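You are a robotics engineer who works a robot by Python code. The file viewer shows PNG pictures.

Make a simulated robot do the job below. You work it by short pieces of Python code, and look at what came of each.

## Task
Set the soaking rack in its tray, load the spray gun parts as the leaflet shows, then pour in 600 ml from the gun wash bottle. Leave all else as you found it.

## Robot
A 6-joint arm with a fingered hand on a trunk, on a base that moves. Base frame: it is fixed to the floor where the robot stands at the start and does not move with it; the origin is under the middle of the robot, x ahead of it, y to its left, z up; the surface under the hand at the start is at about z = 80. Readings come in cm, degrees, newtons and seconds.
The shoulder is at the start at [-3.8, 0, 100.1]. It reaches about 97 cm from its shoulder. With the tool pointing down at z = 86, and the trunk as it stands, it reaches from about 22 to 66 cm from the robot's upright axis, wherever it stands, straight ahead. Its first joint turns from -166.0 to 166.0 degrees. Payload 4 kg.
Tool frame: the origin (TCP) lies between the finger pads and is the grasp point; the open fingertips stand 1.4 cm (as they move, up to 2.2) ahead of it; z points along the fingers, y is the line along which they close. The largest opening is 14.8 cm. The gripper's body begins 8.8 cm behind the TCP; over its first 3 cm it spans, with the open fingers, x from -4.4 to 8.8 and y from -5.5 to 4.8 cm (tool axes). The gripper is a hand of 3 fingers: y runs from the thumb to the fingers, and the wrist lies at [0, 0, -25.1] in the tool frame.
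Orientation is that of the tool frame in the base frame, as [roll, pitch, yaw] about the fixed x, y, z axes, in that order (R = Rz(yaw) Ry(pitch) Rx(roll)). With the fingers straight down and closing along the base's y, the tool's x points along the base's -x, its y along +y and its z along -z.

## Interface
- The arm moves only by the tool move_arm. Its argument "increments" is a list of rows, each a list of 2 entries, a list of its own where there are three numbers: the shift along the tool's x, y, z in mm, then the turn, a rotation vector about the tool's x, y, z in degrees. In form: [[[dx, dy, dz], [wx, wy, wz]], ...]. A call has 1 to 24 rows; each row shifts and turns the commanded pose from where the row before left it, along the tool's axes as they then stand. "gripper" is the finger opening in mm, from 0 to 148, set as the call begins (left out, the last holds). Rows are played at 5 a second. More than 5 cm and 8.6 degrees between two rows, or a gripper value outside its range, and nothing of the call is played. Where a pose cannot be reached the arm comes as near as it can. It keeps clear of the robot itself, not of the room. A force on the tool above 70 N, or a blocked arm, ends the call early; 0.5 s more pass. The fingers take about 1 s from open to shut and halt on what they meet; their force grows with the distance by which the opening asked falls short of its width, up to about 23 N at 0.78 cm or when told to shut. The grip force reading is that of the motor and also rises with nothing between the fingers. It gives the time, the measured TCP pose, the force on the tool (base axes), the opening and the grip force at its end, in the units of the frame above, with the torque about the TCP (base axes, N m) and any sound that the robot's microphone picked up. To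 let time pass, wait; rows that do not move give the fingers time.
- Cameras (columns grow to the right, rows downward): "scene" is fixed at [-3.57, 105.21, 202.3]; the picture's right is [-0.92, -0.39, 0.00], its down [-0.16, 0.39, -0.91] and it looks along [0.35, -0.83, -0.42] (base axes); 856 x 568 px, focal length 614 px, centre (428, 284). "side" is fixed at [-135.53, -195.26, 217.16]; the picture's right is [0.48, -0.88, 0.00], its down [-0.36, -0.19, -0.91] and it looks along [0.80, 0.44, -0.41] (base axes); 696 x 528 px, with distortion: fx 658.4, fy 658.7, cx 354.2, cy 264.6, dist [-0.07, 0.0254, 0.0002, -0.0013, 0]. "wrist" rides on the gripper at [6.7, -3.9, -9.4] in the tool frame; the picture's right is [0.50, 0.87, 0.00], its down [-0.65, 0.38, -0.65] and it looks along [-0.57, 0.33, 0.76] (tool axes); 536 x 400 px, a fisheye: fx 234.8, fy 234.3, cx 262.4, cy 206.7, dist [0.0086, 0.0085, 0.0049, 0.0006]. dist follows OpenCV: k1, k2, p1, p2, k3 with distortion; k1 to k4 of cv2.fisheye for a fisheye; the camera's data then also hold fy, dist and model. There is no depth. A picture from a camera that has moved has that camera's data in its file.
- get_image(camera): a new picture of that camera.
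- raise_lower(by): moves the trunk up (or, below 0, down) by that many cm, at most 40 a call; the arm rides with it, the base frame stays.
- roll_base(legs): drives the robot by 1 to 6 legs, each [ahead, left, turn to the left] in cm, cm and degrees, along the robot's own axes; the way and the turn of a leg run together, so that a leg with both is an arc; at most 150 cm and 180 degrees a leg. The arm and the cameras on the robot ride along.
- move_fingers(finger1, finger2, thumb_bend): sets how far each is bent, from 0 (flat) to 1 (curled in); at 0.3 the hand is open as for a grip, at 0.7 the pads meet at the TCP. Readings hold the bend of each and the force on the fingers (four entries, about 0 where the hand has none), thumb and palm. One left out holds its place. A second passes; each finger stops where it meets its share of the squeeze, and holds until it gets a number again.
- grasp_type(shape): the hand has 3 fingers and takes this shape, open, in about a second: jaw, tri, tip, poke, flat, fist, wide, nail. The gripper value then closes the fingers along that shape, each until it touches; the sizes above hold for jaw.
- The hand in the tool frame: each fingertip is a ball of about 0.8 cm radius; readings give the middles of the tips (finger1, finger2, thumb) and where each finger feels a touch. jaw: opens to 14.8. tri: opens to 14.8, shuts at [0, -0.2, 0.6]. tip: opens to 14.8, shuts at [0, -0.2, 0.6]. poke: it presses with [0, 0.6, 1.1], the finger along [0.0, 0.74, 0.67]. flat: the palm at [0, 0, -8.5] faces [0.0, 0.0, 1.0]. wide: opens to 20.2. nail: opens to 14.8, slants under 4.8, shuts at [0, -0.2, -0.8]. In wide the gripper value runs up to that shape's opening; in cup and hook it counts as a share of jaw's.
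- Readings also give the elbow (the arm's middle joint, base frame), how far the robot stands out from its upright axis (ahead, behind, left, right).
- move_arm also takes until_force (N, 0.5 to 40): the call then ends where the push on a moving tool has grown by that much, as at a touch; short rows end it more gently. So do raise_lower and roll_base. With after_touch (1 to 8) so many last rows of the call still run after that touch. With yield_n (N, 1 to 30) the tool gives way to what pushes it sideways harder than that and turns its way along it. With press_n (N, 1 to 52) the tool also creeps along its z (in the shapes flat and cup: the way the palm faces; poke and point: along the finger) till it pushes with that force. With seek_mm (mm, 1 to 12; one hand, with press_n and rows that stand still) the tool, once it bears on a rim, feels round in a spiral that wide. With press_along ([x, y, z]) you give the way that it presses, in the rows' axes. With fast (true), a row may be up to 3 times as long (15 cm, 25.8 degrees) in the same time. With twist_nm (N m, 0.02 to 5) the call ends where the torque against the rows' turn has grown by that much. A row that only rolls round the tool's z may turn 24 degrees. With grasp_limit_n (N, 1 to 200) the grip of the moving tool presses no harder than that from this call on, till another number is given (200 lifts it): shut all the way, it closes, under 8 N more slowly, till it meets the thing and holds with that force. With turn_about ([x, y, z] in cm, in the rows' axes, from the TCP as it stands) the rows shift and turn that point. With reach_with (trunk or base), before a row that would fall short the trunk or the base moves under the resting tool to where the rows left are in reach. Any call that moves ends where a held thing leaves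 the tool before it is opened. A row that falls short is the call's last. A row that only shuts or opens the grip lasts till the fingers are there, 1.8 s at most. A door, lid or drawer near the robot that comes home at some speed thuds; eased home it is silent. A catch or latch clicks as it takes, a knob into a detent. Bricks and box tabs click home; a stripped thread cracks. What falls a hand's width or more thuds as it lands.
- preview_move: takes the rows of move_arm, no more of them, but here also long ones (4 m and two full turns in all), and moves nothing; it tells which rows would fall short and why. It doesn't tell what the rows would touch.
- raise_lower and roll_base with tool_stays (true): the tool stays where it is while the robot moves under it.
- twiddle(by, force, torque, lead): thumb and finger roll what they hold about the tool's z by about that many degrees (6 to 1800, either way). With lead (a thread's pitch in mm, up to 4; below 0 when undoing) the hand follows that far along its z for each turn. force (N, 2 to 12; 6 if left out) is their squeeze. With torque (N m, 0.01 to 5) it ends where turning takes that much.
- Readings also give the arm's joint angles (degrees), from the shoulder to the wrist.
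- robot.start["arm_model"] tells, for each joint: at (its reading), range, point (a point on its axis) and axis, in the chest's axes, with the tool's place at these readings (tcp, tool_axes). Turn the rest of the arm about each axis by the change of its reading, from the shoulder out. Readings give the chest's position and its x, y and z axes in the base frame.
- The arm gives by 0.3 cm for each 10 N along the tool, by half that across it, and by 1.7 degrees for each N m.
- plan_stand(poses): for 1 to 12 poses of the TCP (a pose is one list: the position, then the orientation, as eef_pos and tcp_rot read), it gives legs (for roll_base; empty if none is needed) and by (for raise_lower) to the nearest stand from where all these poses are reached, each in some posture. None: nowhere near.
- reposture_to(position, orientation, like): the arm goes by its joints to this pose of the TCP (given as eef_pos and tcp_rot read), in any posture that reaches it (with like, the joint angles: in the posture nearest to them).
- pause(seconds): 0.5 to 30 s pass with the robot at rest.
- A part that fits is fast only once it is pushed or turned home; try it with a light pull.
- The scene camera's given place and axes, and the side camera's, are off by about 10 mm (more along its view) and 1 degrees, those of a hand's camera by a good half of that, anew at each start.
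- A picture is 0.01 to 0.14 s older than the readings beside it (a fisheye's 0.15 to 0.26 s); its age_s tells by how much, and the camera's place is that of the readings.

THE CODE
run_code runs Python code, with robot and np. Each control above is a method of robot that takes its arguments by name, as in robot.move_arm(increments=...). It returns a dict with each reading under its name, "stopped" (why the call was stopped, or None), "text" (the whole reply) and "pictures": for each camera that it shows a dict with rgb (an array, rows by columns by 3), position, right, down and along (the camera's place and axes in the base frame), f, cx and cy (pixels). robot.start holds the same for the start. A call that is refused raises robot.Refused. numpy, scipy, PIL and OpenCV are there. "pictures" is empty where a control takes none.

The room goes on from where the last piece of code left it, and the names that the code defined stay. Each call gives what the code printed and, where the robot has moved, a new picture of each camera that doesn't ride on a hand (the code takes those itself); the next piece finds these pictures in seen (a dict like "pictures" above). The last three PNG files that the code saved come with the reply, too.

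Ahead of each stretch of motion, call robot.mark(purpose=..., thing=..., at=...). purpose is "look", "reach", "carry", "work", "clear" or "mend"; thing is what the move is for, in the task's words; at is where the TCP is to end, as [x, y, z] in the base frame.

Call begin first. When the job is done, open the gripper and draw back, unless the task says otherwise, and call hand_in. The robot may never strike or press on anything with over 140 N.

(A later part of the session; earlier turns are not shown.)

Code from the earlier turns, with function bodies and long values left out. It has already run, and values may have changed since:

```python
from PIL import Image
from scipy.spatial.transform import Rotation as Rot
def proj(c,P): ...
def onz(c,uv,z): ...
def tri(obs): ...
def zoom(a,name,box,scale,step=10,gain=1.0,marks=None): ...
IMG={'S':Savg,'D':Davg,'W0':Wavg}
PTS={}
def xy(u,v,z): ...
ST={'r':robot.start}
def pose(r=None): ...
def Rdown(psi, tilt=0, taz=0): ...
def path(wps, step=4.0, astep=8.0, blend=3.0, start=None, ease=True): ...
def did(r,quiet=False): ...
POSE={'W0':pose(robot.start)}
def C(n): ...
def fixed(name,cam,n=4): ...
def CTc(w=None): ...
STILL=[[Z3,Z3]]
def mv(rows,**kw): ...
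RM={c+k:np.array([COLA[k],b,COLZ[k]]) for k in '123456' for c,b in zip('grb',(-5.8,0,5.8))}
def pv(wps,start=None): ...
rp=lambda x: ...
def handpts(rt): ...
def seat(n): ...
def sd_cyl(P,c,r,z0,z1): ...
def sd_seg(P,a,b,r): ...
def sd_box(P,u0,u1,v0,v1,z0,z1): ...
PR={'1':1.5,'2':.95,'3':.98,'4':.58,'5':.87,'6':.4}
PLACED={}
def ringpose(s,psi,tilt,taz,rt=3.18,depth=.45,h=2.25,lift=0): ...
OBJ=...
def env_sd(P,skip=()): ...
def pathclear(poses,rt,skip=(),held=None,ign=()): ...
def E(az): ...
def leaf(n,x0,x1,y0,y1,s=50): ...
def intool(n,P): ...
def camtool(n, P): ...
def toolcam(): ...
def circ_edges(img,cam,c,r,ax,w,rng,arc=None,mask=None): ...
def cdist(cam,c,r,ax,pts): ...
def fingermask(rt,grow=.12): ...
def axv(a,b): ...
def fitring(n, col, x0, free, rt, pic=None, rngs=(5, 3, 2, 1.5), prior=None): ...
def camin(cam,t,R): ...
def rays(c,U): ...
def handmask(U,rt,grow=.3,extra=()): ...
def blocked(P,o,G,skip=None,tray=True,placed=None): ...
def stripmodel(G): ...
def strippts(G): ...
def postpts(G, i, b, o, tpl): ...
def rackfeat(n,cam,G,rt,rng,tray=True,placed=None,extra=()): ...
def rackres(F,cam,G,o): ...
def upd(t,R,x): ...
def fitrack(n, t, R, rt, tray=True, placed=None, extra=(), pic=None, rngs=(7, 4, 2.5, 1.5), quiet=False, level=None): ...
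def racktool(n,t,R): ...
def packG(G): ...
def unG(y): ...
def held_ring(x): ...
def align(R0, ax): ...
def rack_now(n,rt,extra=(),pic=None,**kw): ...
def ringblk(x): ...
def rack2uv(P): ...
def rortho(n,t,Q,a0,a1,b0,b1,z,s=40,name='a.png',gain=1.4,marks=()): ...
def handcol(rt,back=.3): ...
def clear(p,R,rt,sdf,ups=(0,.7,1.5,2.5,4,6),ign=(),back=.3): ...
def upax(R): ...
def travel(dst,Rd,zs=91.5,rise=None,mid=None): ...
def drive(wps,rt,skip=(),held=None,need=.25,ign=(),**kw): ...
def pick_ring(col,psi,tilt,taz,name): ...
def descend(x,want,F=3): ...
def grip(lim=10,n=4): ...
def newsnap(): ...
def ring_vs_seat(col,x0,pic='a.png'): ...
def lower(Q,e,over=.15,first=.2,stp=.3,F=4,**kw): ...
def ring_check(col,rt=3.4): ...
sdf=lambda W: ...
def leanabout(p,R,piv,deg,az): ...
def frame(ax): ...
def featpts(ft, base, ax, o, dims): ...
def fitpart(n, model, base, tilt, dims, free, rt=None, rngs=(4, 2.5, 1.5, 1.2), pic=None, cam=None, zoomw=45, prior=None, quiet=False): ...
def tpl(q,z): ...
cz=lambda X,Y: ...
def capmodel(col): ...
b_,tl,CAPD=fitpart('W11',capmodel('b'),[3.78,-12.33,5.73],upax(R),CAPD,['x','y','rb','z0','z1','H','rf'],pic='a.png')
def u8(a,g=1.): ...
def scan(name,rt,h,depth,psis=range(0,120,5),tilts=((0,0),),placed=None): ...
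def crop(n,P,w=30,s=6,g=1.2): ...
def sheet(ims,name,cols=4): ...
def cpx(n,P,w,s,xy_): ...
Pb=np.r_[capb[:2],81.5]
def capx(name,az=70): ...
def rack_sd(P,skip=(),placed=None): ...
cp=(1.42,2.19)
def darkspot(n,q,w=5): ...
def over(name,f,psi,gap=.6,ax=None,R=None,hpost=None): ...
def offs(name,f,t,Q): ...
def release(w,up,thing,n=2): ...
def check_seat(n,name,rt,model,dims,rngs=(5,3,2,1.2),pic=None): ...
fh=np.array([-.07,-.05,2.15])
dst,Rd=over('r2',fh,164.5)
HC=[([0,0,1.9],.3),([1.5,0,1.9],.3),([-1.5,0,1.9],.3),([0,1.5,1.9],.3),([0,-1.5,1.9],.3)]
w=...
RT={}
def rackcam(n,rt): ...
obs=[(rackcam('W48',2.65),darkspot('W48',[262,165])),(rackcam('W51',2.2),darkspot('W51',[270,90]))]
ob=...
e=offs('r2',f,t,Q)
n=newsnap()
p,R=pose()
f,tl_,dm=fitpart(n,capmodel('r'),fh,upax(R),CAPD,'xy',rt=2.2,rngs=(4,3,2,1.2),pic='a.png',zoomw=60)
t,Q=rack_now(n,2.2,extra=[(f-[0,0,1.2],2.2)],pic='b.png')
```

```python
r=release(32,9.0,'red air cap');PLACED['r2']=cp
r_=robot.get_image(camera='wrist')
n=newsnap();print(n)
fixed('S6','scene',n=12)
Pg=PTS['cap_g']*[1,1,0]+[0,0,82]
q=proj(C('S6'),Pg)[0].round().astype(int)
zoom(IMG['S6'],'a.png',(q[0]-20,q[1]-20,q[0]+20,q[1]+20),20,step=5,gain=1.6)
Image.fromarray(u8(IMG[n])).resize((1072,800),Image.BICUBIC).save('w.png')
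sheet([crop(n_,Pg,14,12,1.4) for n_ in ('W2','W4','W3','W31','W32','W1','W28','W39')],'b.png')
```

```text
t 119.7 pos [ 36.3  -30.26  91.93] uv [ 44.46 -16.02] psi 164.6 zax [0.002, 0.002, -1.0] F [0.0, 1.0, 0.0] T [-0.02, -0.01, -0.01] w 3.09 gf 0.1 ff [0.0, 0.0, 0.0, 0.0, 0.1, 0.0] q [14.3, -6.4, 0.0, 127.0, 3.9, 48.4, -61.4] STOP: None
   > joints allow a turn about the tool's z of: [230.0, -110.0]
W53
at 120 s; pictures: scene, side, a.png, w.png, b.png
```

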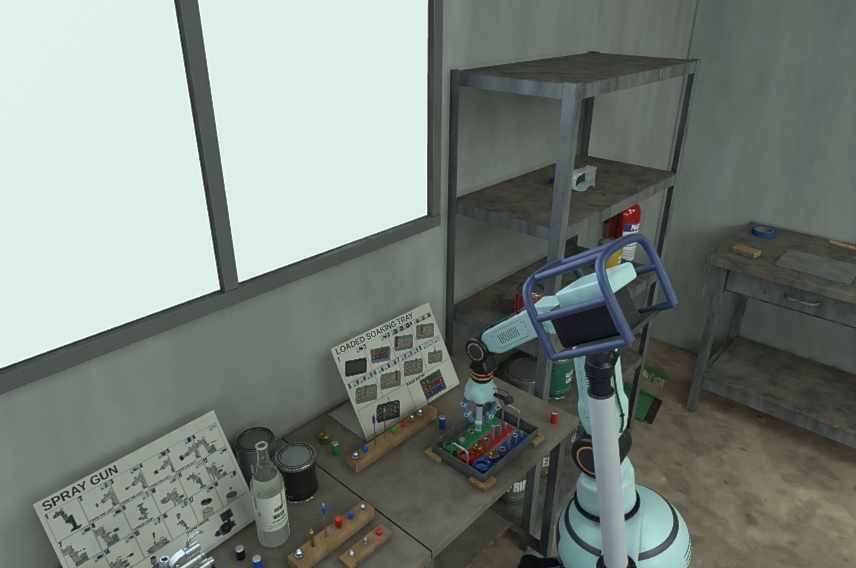

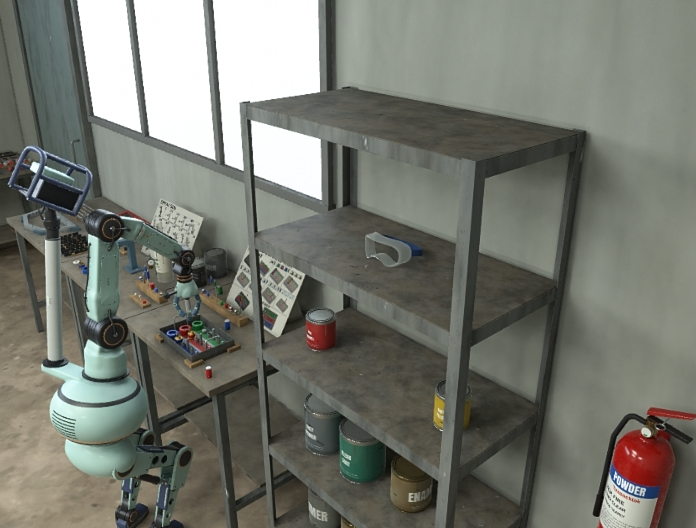

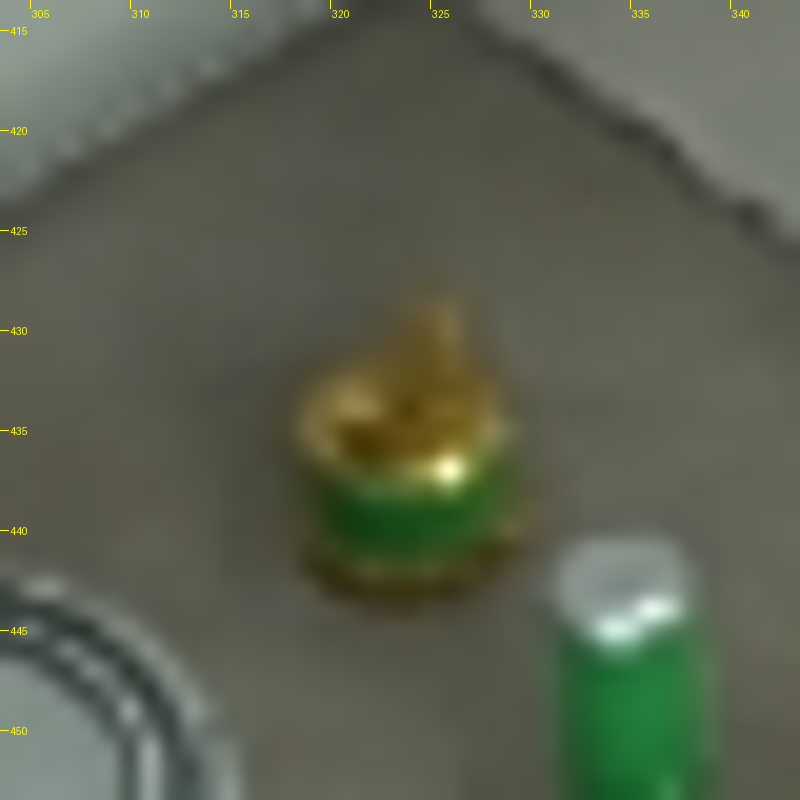

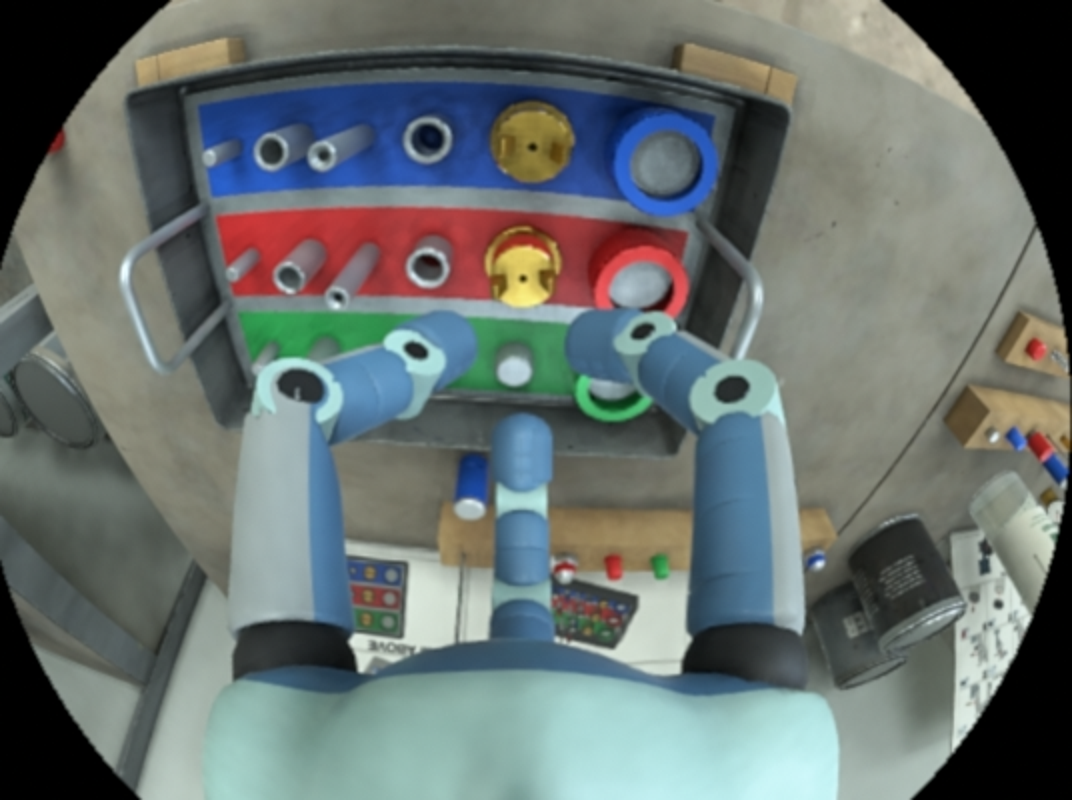

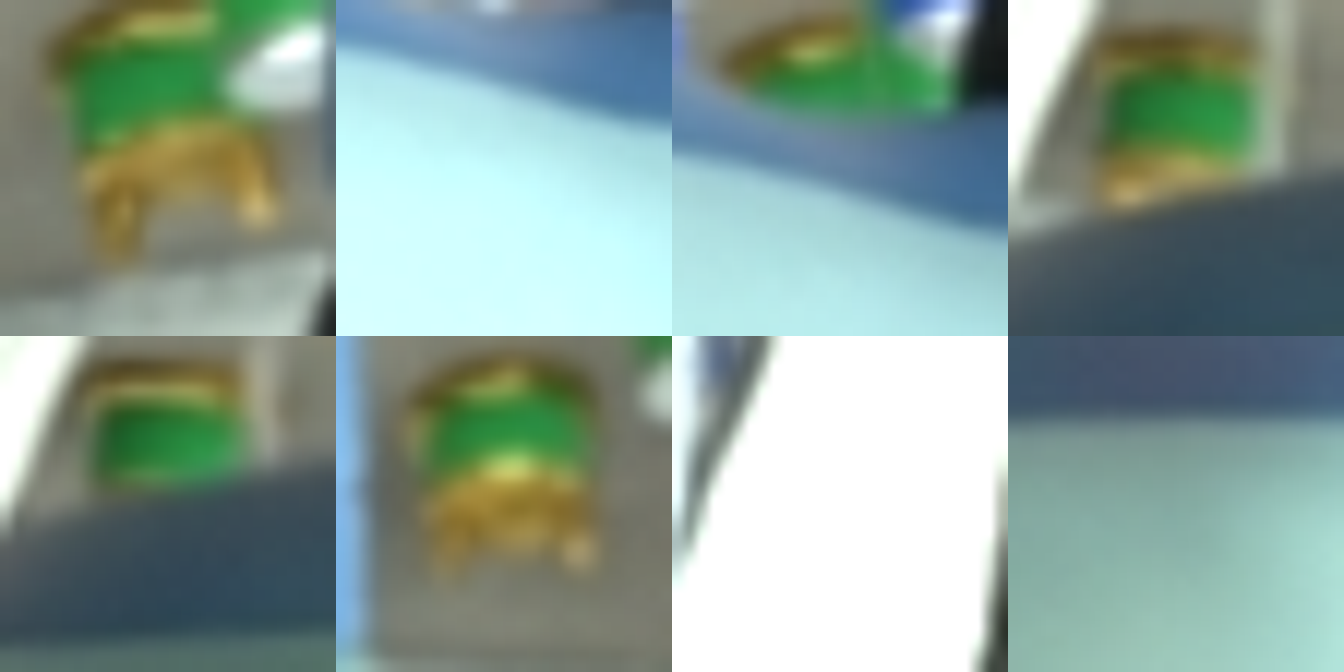

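```python
for n_,a,b in (('W2',(120,250),(262,212)),('W1',(114,236),(243,216))):
    A=onz(C(n_),cpx(n_,Pg,14,12,a),83.45);B=onz(C(n_),cpx(n_,Pg,14,12,b),83.45);print(n_,(A+B)/2,np.linalg.norm(A-B),np.degrees(np.arctan2(*(B-A)[1::-1])))
A=onz(C('S6'),[325.6,429.2],83.45);B=onz(C('S6'),[321.2,433.4],83.45);print((A+B)/2,np.linalg.norm(A-B),np.degrees(np.arctan2(*(B-A)[1::-1])))
k53=rackcam('W53',2.6)
print('blue',tri([(rackcam('W48',2.65),darkspot('W48',[262,165])),(k53,darkspot('W53',[266,73]))]))
print('red',tri([(rackcam('W52',2.2),darkspot('W52',[260,199])),(k53,darkspot('W53',[261,139]))]))
print('blue',tri([(rackcam('W47',2.2),darkspot('W47',[261,196])),(k53,darkspot('W53',[266,73]))]))
print(ST['r']['text'])
print(robot.plan_stand(poses=[[80.6,-18,82.3]+list(Rot.from_matrix(Rdown(200)).as_euler('xyz',degrees=True))])['text'])
```

```text
W2 [ 79.6  -17.66  83.45] 2.1287504864897655 83.94495993636609
W1 [ 79.97 -18.01  83.45] 2.2900655096327527 94.70841624427918
[ 80.44 -17.68  83.45] 2.1818356636178207 84.64138469375537
W53 rack fit: n 396 posts 145 med 0.1 sd [0.01 0.01 0.03 0.18 0.18 0.07]
rack at [ 35.02 -34.17  81.29] [ 44.59 -20.13] yaw 70.09 slope a -0.05 b 0.38
blue (array([4.01, 5.81, 2.37]), [array([0.2, 0. ]), array([-0.2, -0. ])])
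W52 rack fit: n 295 posts 86 med 0.1 sd [0.01 0.01 0.02 0.11 0.14 0.06]
rack at [ 34.97 -34.08  80.68] [ 44.51 -20.06] yaw 70.18 slope a -0.14 b -0.03
red (array([4.12, 0.05, 2.4 ]), [array([0.1, 0. ]), array([-0.1, -0. ])])
blue (array([4.  , 5.81, 2.39]), [array([0.4, 0. ]), array([-0.3, -0. ])])
clock: 119.7
eef_pos: [36.3, -30.26, 91.93]
tcp_rot: [179.8, 0.0, 134.6]
force: [0.0, 1.0, 0.0]
ft_torque: [-0.02, -0.01, -0.01]
width: 3.09
grip_force: 0.1
shape: jaw
bend: [0.61, 0.61, 0.62]
finger forces: [0.0, 0.0, 0.0, 0.0, 0.1, 0.0]
fingertips: [[2.03, 1.18, 0.59], [-2.1, 1.25, 0.6], [0.04, -2.46, 0.59]]
joint angles: [14.3, -6.4, 0.0, 127.0, 3.9, 48.4, -61.4]
elbow: [9.23, -22.5, 137.24]
joints allow a turn about the tool's z of: [230.0, -110.0]
trunk travel left (down, up): [-15.0, 16.7]
robot x, y, heading: [5.91, -22.47, 0.1]
stands out: [37.0, 31.6, 35.9, 26.0]
chest position: [-1.01, -22.53, 100.74]
chest axes: [[0.9806, -0.0001, -0.1962], [0.0001, 1.0, 0.0], [0.1962, -0.0001, 0.9806]]
legs: [[15.0, 0.0, 0.0]]
by: -10.0
at 120 s; pictures: scene, side
```

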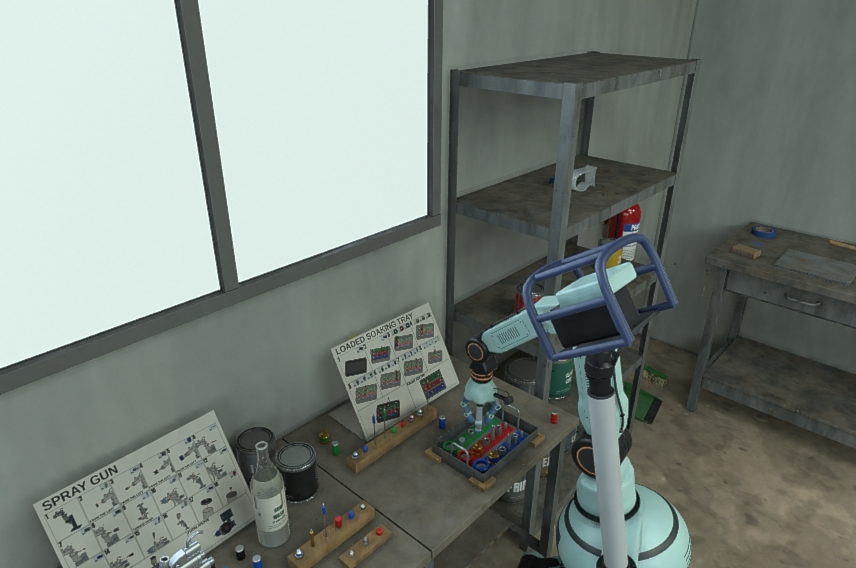

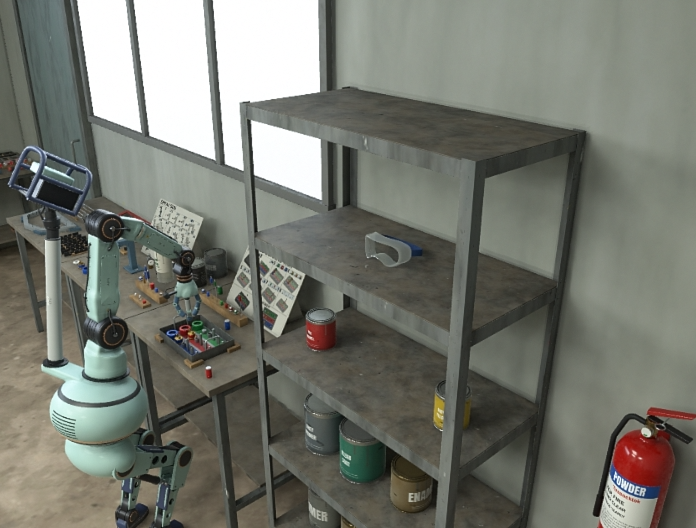

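```python
fixed('D6','side')
M=[proj(C('D6'),xy(u,v,z))[0] for u in (34,) for v in (-50,-30,-10,13.5) for z in (0,20,45,76)]
zoom(IMG['D6'],'a.png',(20,300,330,528),4,step=20,gain=1.5,marks=M)
M=[proj(C('S6'),xy(u,v,z))[0] for u in (34,) for v in (-50,-30,-10,13.5) for z in (0,20,45,76)]
zoom(IMG['S6'],'b.png',(380,420,700,568),4,step=20,gain=1.7,marks=M)
capg=np.array([80.45,-17.9,80.1]);OBJ['cap_g']=(capg[:2],1.7,83.6)
for psi in (233,113,225,240):
    print(psi,clear(np.r_[capg[:2],82.3],Rdown(psi),3.15,lambda W:env_sd(W,('cap_g',)),ups=(0,1,2,4,6,9),ign=('table',)))
```

```text
233 (-1.94, 'leaflet', 'cam')
113 (1.49, 'knob_g', 't1')
225 (-1.23, 'leaflet', 'cam')
240 (-2.17, 'leaflet', 'cam')
at 120 s; pictures: a.png, b.png
```

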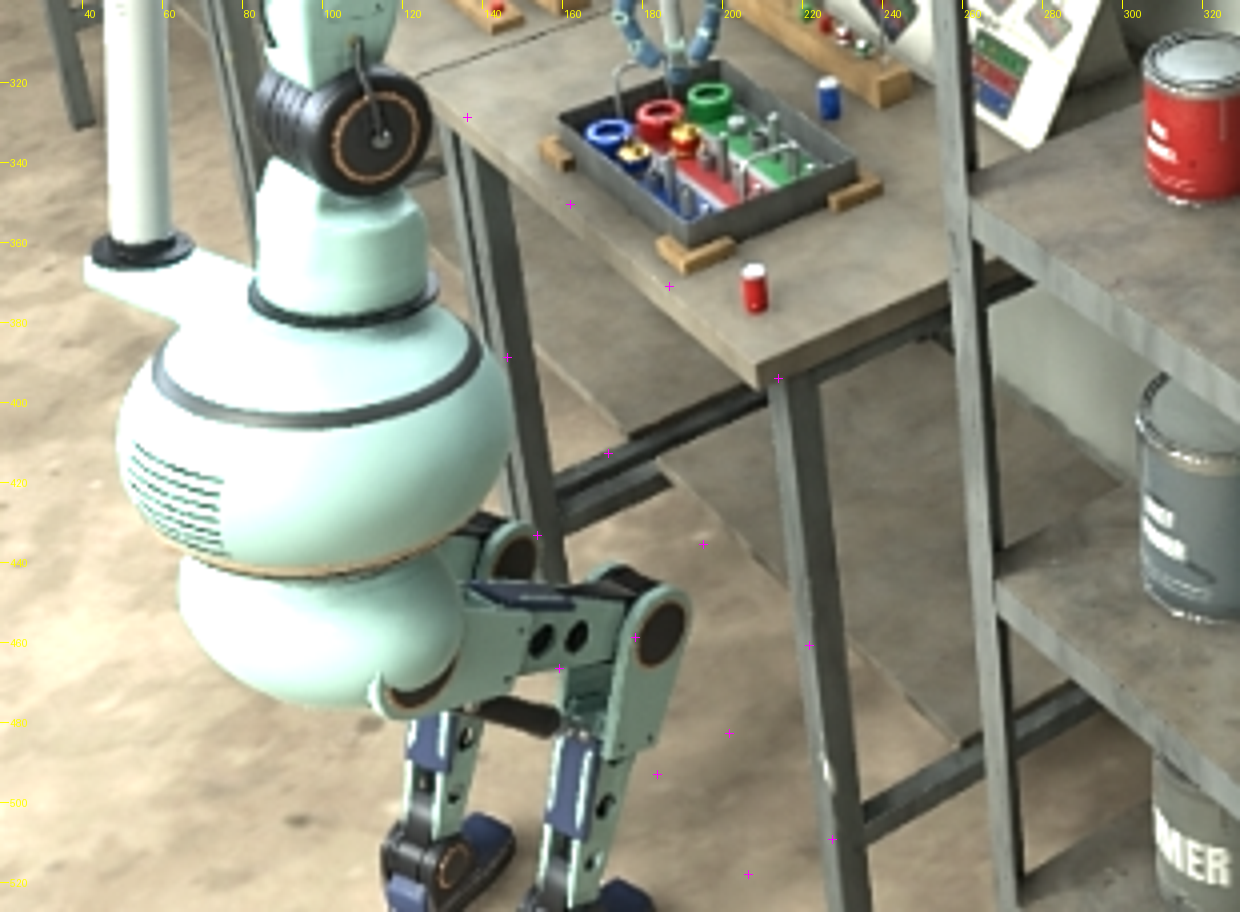

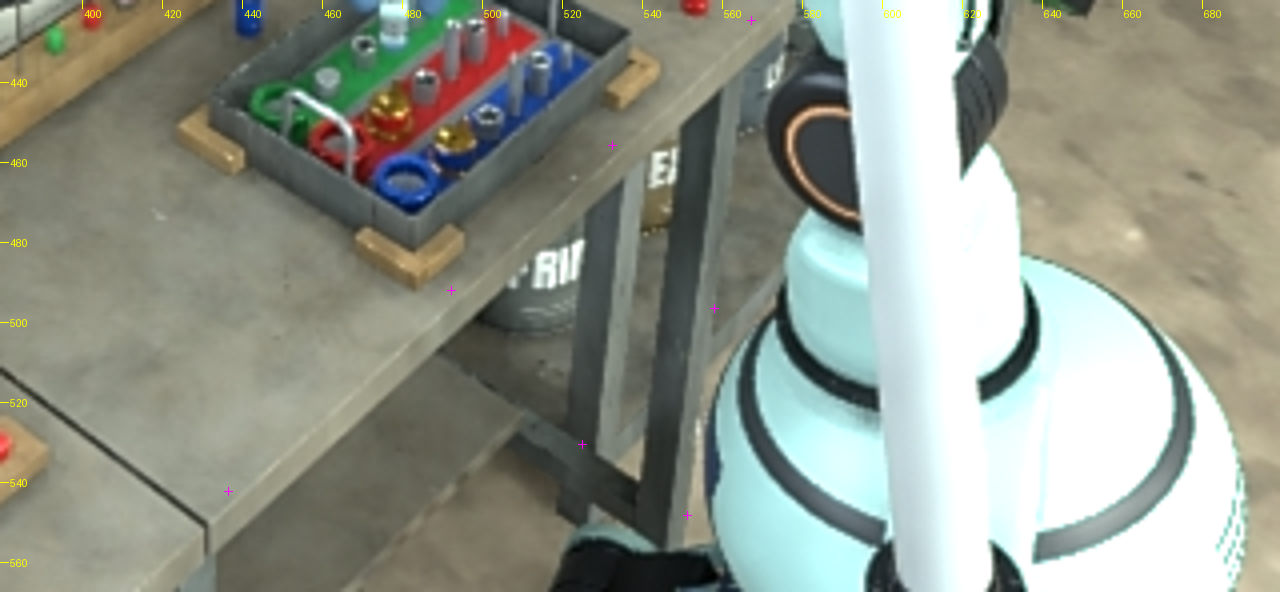

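```python
B=xy(17.3,-3.5,0)[:2];d=B-np.array([5.91,-22.47]);print(B,d)
robot.mark(purpose='reach',thing='green air cap',at=[80.5,-17.9,82.3])
r=did(robot.roll_base(legs=[[round(d[0],1),round(d[1],1),0]]));print(r['robot x, y, heading'] if 'robot x, y, heading' in r else r['text'])
n=newsnap();print(n);Image.fromarray(u8(IMG[n])).resize((1072,800),Image.BICUBIC).save('w.png')
p,R=pose()
for vv,zz in ((13,89.5),(13,91),(15,90)):
    w=[(xy(60,vv-1,zz+1),Rdown(130)),(xy(70,vv+.5,zz),Rdown(118)),(xy(80,11,88.3),Rdown(113)),(np.r_[capg[:2],85.9],Rdown(113))]
    print(pathclear(path(w),3.15),pv(w))
```

```text
[15.06 -9.21] [ 9.15 13.26]
t 125.9 pos [ 44.07 -18.53  91.84] uv [47.75 -2.34] psi 164.6 zax [0.002, 0.002, -1.0] F [-0.9, -0.3, 0.7] T [-0.02, 0.02, 0.0] w 3.09 gf 0.1 ff [0.0, 0.0, 0.0, 0.0, 0.0, 0.0] q [14.3, -6.3, 0.0, 127.0, 3.9, 48.4, -61.4] STOP: stopped in leg 1: the robot was blocked (the scanner: something stands in the base's way); the commanded pose is now the measured one
   > stops so far: 1
   > stopped in leg 1: the robot was blocked (the scanner: something stands in the base's way); the commanded pose is now the measured one
[13.49, -10.87, -0.0]
W56
(0.96, 'cap_g', '1tip', 11) every row is in reach
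(0.96, 'cap_g', '1tip', 11) every row is in reach
(0.96, 'cap_g', '1tip', 12) every row is in reach
at 126 s; pictures: scene, side, w.png
```

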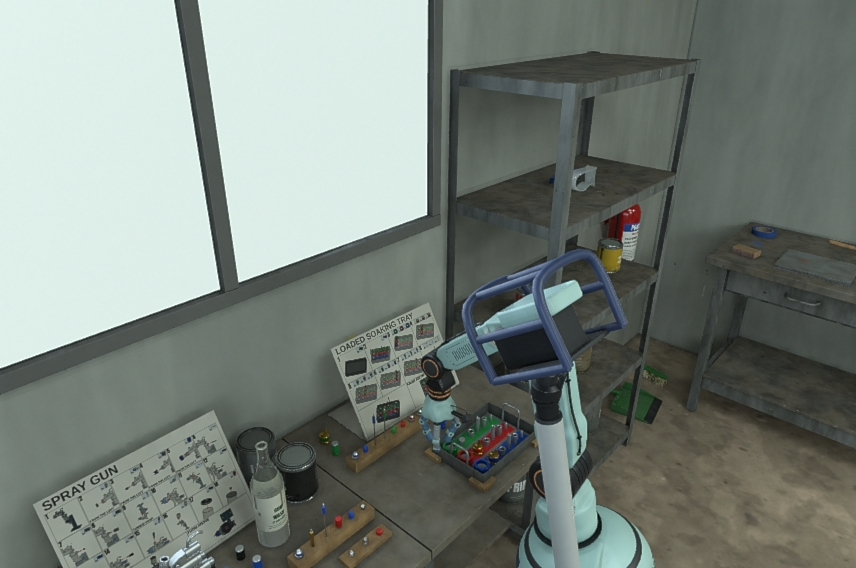

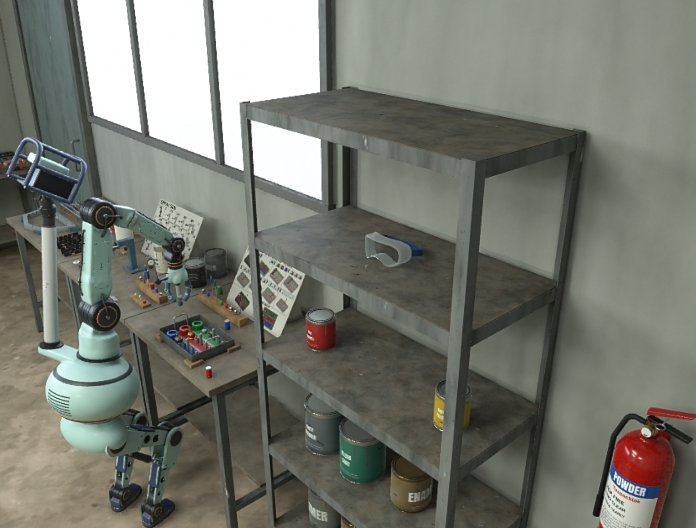

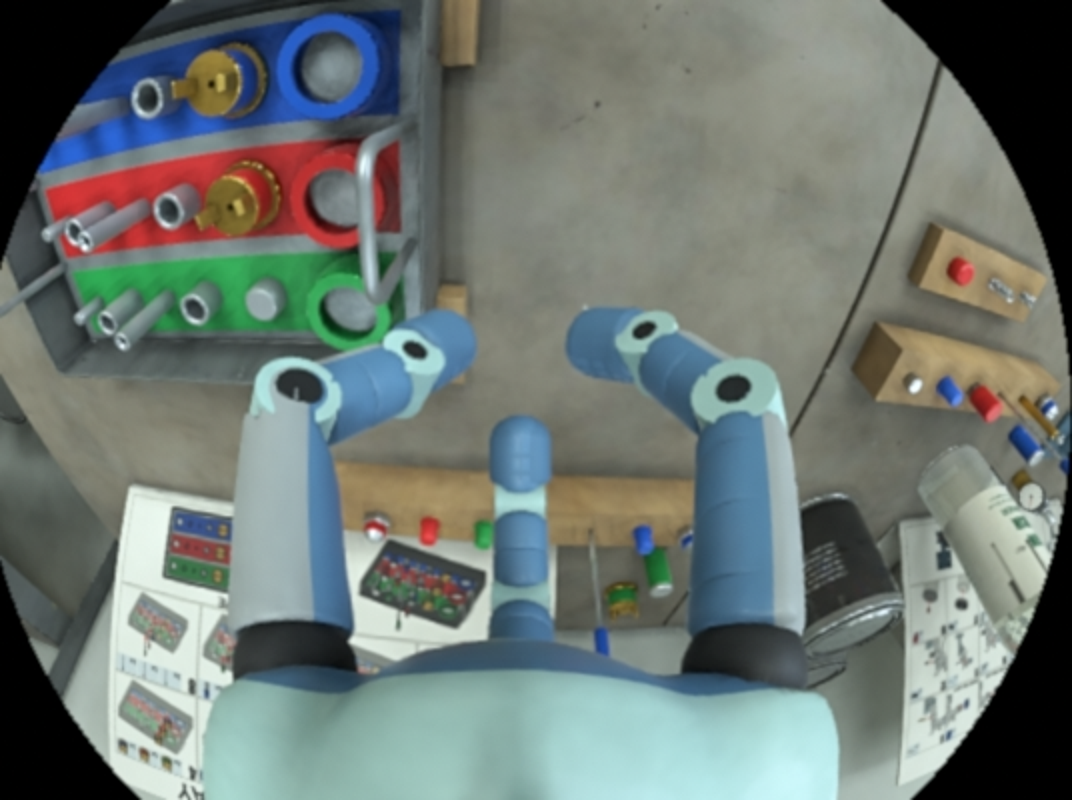

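```python
q=proj(C('W56'),Pg)[0];
k=C('W56');f_,tl_,dm=fitpart('W56',capmodel('g'),camtool('W56',capg),upax(POSE['W56'][1]),CAPD,'xy',rt=2.6,rngs=(4,3,2,1.2));print(POSE['W56'][0]+POSE['W56'][1]@f_)
w=[(xy(60,12.5,91),Rdown(130)),(xy(70,14,90),Rdown(118)),(xy(80,11.2,88.3),Rdown(113)),(np.r_[capg[:2],86.0],Rdown(113))]
print(pv(w+[(np.r_[capg[:2]+[.5,0],82.2],Rdown(113))]))
r=drive(w,3.15,extra=3,gripper=42,need=.5)
n2=newsnap();p,R=pose()
b0=camtool(n2,capg);f,tl_,dm=fitpart(n2,capmodel('g'),b0,upax(R),CAPD,'xyz',rt=3.15,rngs=(10,7,5,3,2,1.2),pic='a.png',zoomw=60)
print(n2,b0,f,p+R@f)
Image.fromarray(u8(IMG[n2])).resize((1072,800),Image.BICUBIC).save('w.png')
```

```text
W56 {'x': -25.248, 'y': 26.274} n 122 med 0.21 sd [0.04 0.04]
[ 80.53 -18.03  80.08]
every row is in reach
clearance (1.03, 'cap_g', '1tip', 11) rows 12
t 128.9 pos [ 80.35 -17.89  86.16] uv [81.62 10.67] psi 112.8 zax [-0.002, -0.003, -1.0] F [0.1, -0.1, 0.2] T [-0.02, 0.02, 0.01] w 4.08 gf 0.1 ff [0.1, 0.0, 0.0, 0.0, 0.1, 0.0] q [5.9, 57.6, 0.0, 25.4, 1.0, 85.9, 1.2] STOP: None
   > mean force: [-0.16, -0.07, -0.26]
   > joints allow a turn about the tool's z of: [170.0, -170.0]
   > stops so far: 1
W57 {'x': -0.039, 'y': 0.251, 'z': 5.846} n 113 med 0.19 sd [0.02 0.01 0.05]
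W57 [ 0.03 -0.04  5.98] [-0.04  0.25  5.85] [ 80.58 -17.98  80.31]
at 129 s; pictures: scene, side, a.png, w.png
```

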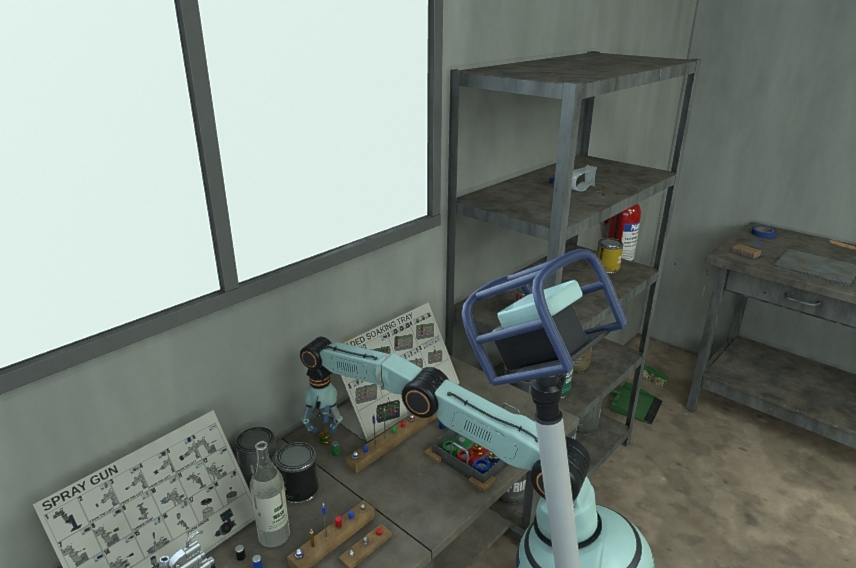

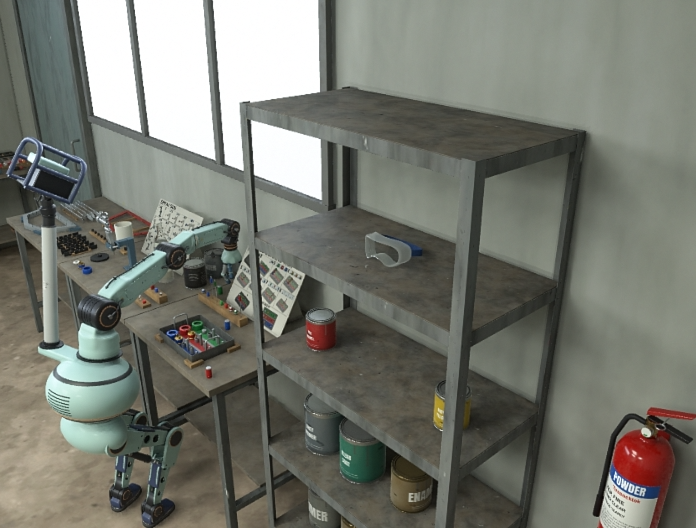

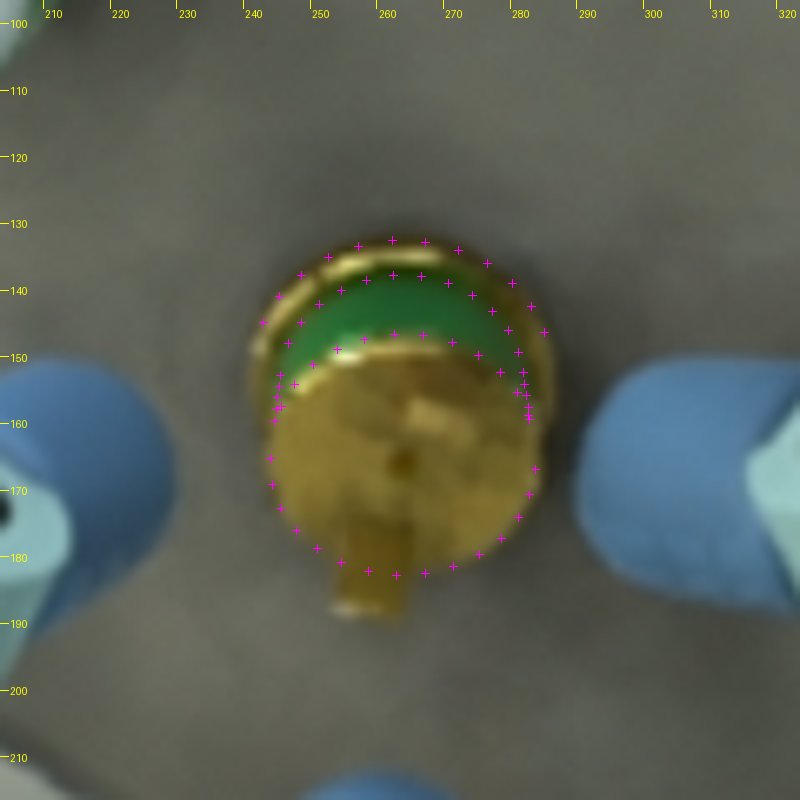

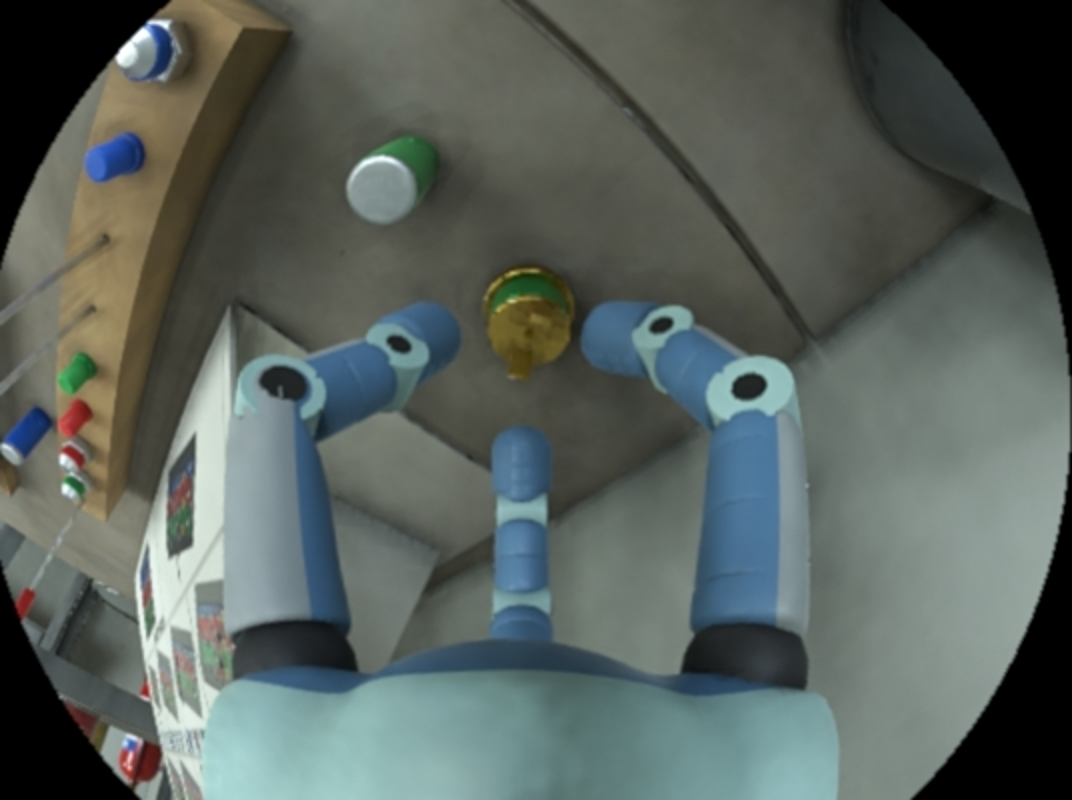

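```python
r=descend(f,np.array([0,0,2.13]))
r=grip(10)
n=newsnap();p,R=pose()
f,tl_,dm=fitpart(n,capmodel('g'),np.array([0,0,2.15]),upax(R),CAPD,'xy',rt=2.2,rngs=(5,3,2,1.2),pic='a.png',zoomw=60)
print(upax(R),p+R@f)
fh=f.copy();del OBJ['cap_g']
dst,Rd=over('g2',fh,96)
w=[(p+[0,0,2.0],R),(xy(79,11.5,88.6),Rdown(113)),(xy(68,14,90.3),Rdown(111)),(xy(58,9,91),Rdown(106)),(dst*[1,1,0]+[.5,1.5,91.0],Rdown(97)),(dst,Rd)]
print(pathclear(path(w,blend=4),2.2,('g2',),HC,('table',)),pv(w))
```

```text
t 130.8 pos [ 80.77 -18.02  82.32] uv [82.06 10.69] psi 112.8 zax [-0.002, -0.003, -1.0] F [-0.3, 0.6, 0.0] T [0.0, -0.01, 0.0] w 4.08 gf 0.0 ff [0.1, 0.1, 0.0, 0.0, 0.0, 0.0] q [5.9, 59.7, 0.0, 27.3, 1.0, 81.9, 1.0] STOP: None
   > joints allow a turn about the tool's z of: [170.0, -170.0]
   > stops so far: 1
t 132.6 pos [ 80.74 -18.02  82.27] uv [82.03 10.68] psi 112.8 zax [-0.002, -0.003, -1.0] F [0.0, 0.2, -0.4] T [-0.04, 0.02, -0.01] w 2.39 gf 9.6 ff [9.2, 9.2, 0.0, 0.1, 8.8, 0.0] q [5.9, 59.6, 0.0, 27.5, 1.0, 81.7, 1.0] STOP: None
   > mean force: [-0.08, -0.27, 0.08]
   > touch: [[1.35, 0.74, 0.44], [-1.19, 0.7, 0.62], [-0.02, -1.39, 0.58]]
   > joints allow a turn about the tool's z of: [170.0, -170.0]
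   > stops so far: 1
[[1.66, 1.08, 0.6], [-1.71, 0.96, 0.69], [-0.03, -1.98, 0.65]]
W58 {'x': 0.054, 'y': -0.07} n 56 med 0.21 sd [0.01 0.01]
[-0.2 -0.1] [ 80.67 -17.96  80.12]
(0.9, 'g1', '1back', 15) every row is in reach
at 133 s; pictures: scene, side, a.png
```

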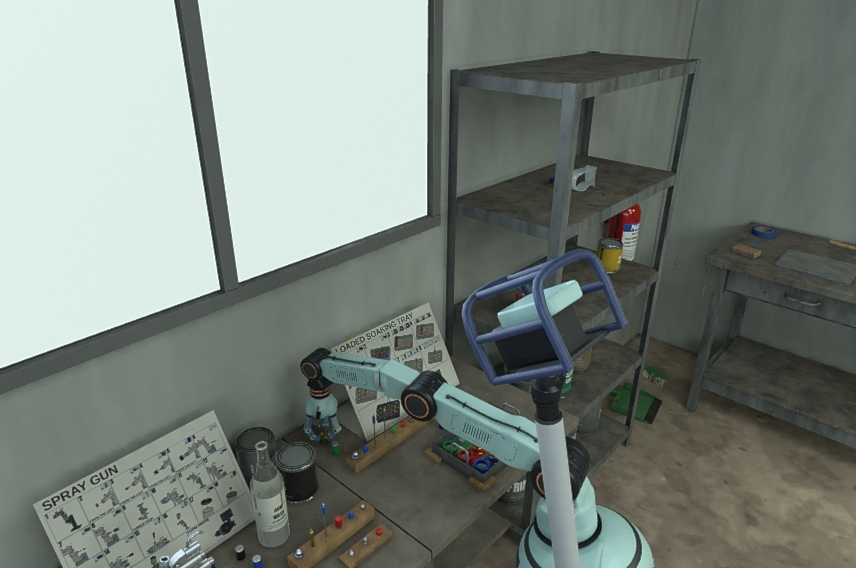

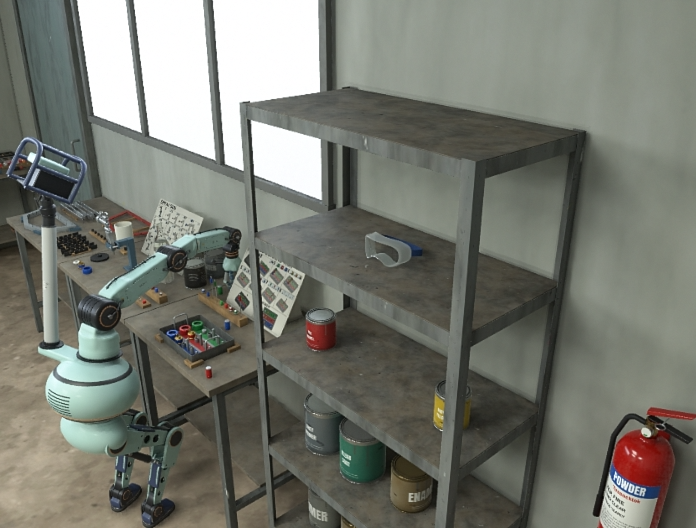

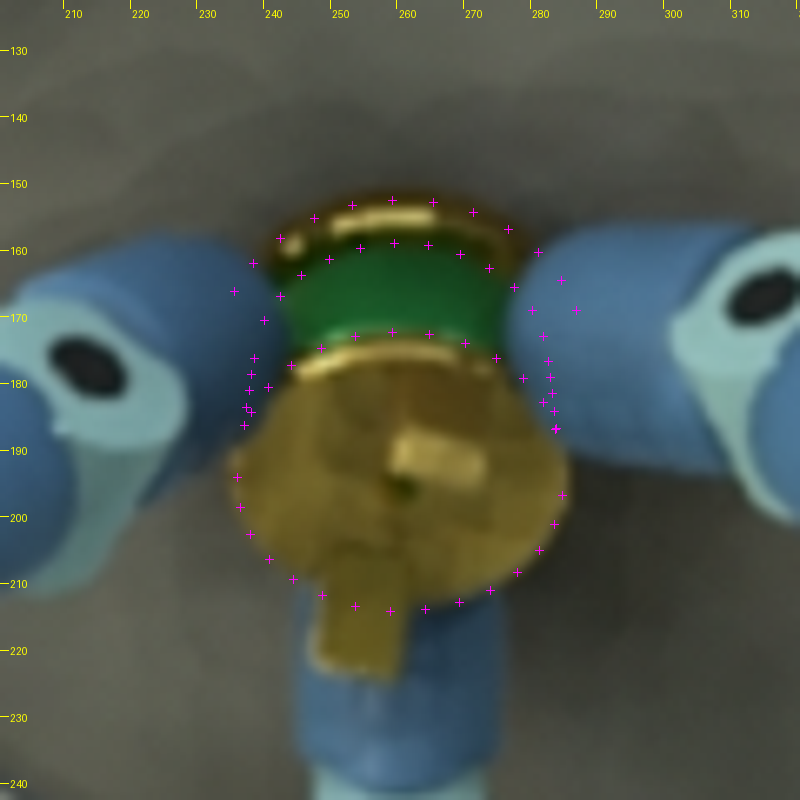

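```python
robot.mark(purpose='carry',thing='green air cap',at=(dst-[0,0,1.75]).round(1).tolist())
r=drive(w,2.2,skip=('g2',),held=HC,extra=3,blend=4,ign=('table',))
n=newsnap();p,R=pose()
f,tl_,dm=fitpart(n,capmodel('g'),fh,upax(R),CAPD,'xy',rt=2.2,rngs=(4,3,2,1.2),pic='a.png',zoomw=60)
t,Q=rack_now(n,2.2,extra=[(f-[0,0,1.2],2.2)],pic='b.png')
print(offs('g2',f,t,Q))
```

```text
clearance (0.9, 'g1', '1back', 15) rows 16
t 136.4 pos [ 42.03 -32.32  84.98] uv [ 50.55 -16.  ] psi 96.4 zax [0.001, 0.003, -1.0] F [0.0, 0.1, -0.1] T [-0.01, 0.01, 0.01] w 2.49 gf 9.7 ff [9.5, 9.3, 0.1, 0.0, 9.0, 0.0] q [36.2, 7.7, 0.0, 124.8, 11.0, 38.9, -20.7] STOP: None
   > mean force: [0.13, 0.02, -0.99]
   > touch: [[1.31, 0.71, 0.5], [-1.28, 0.73, 0.48], [-0.02, -1.36, 0.48]]
   > joints allow a turn about the tool's z of: [190.0, -150.0]
   > stops so far: 1
W59 {'x': 0.017, 'y': -0.049} n 56 med 0.2 sd [0.01 0.01]
W59 rack fit: n 200 posts 45 med 0.01 sd [0.01 0.01 0.02 0.19 0.18 0.07]
rack at [ 34.93 -34.06  80.87] [ 44.47 -20.06] yaw 70.29 slope a -0.06 b 0.01
[-0.03 -0.25  1.97]
at 136 s; pictures: scene, side, a.png, b.png
```

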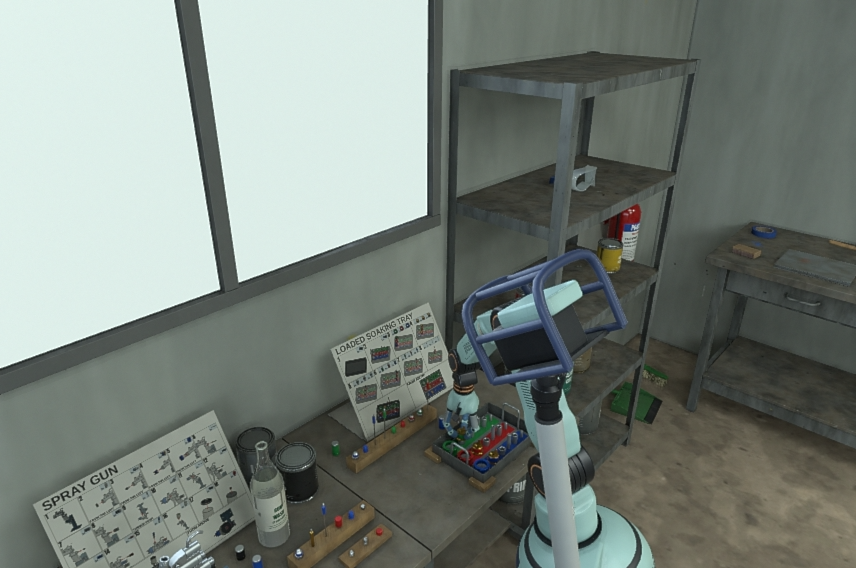

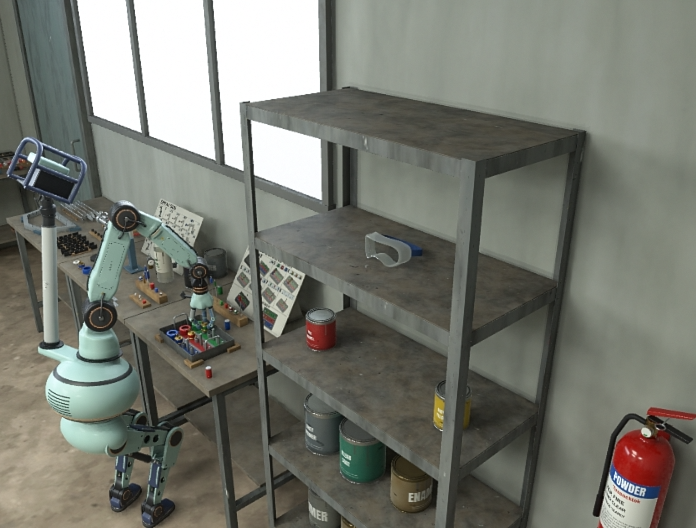

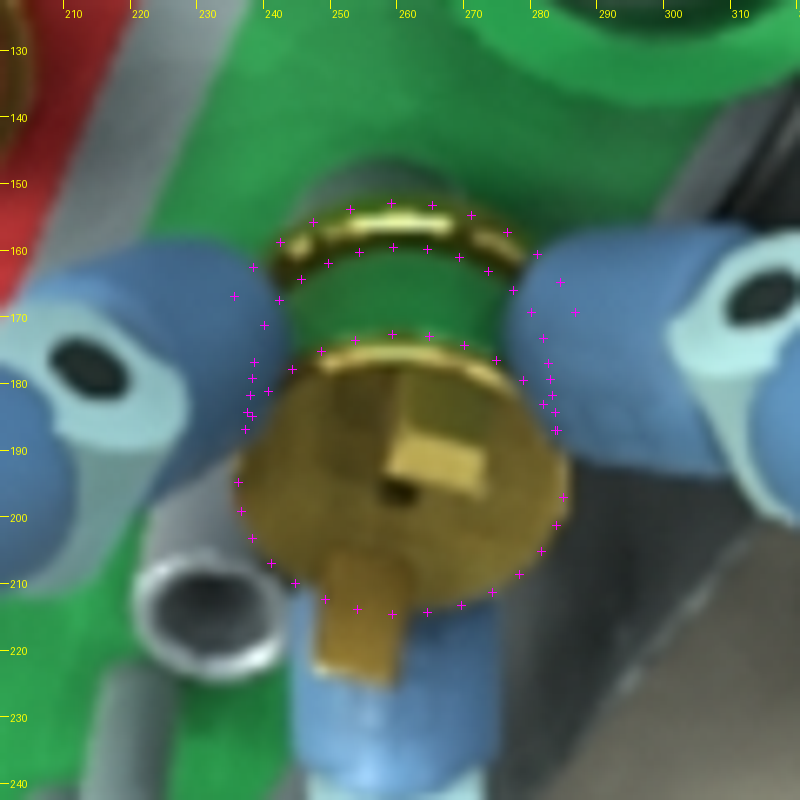

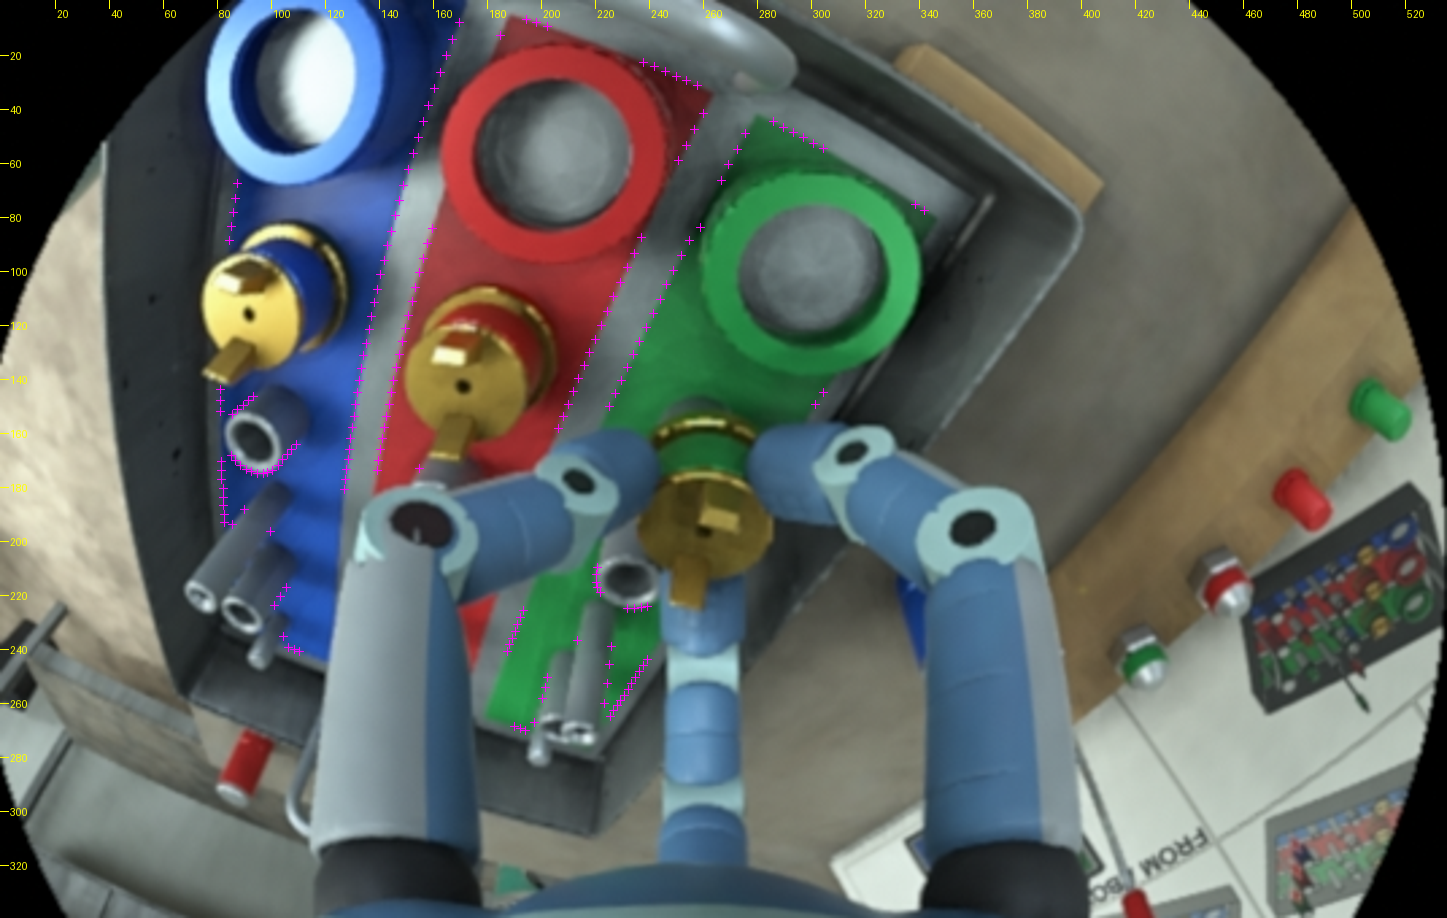

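```python
def ovl(n,t,Q,names,pic,box,scale):
    M=[]
    for nm in names:
        for z in (0,RM[nm][2]):
            a=np.linspace(0,2*np.pi,24,endpoint=False);P=np.c_[np.cos(a)*PR[nm[1]],np.sin(a)*PR[nm[1]],np.full(24,z)]+RM[nm]*[1,1,0];M+=list(proj(CTc(),t+P@Q.T))
    zoom(IMG[n],pic,box,scale,marks=M,gain=1.3)
ovl(n,t,Q,['g2','g3','g1','b3'],'a.png',(70,60,350,240),5)
```

```text
at 136 s; pictures: a.png
```

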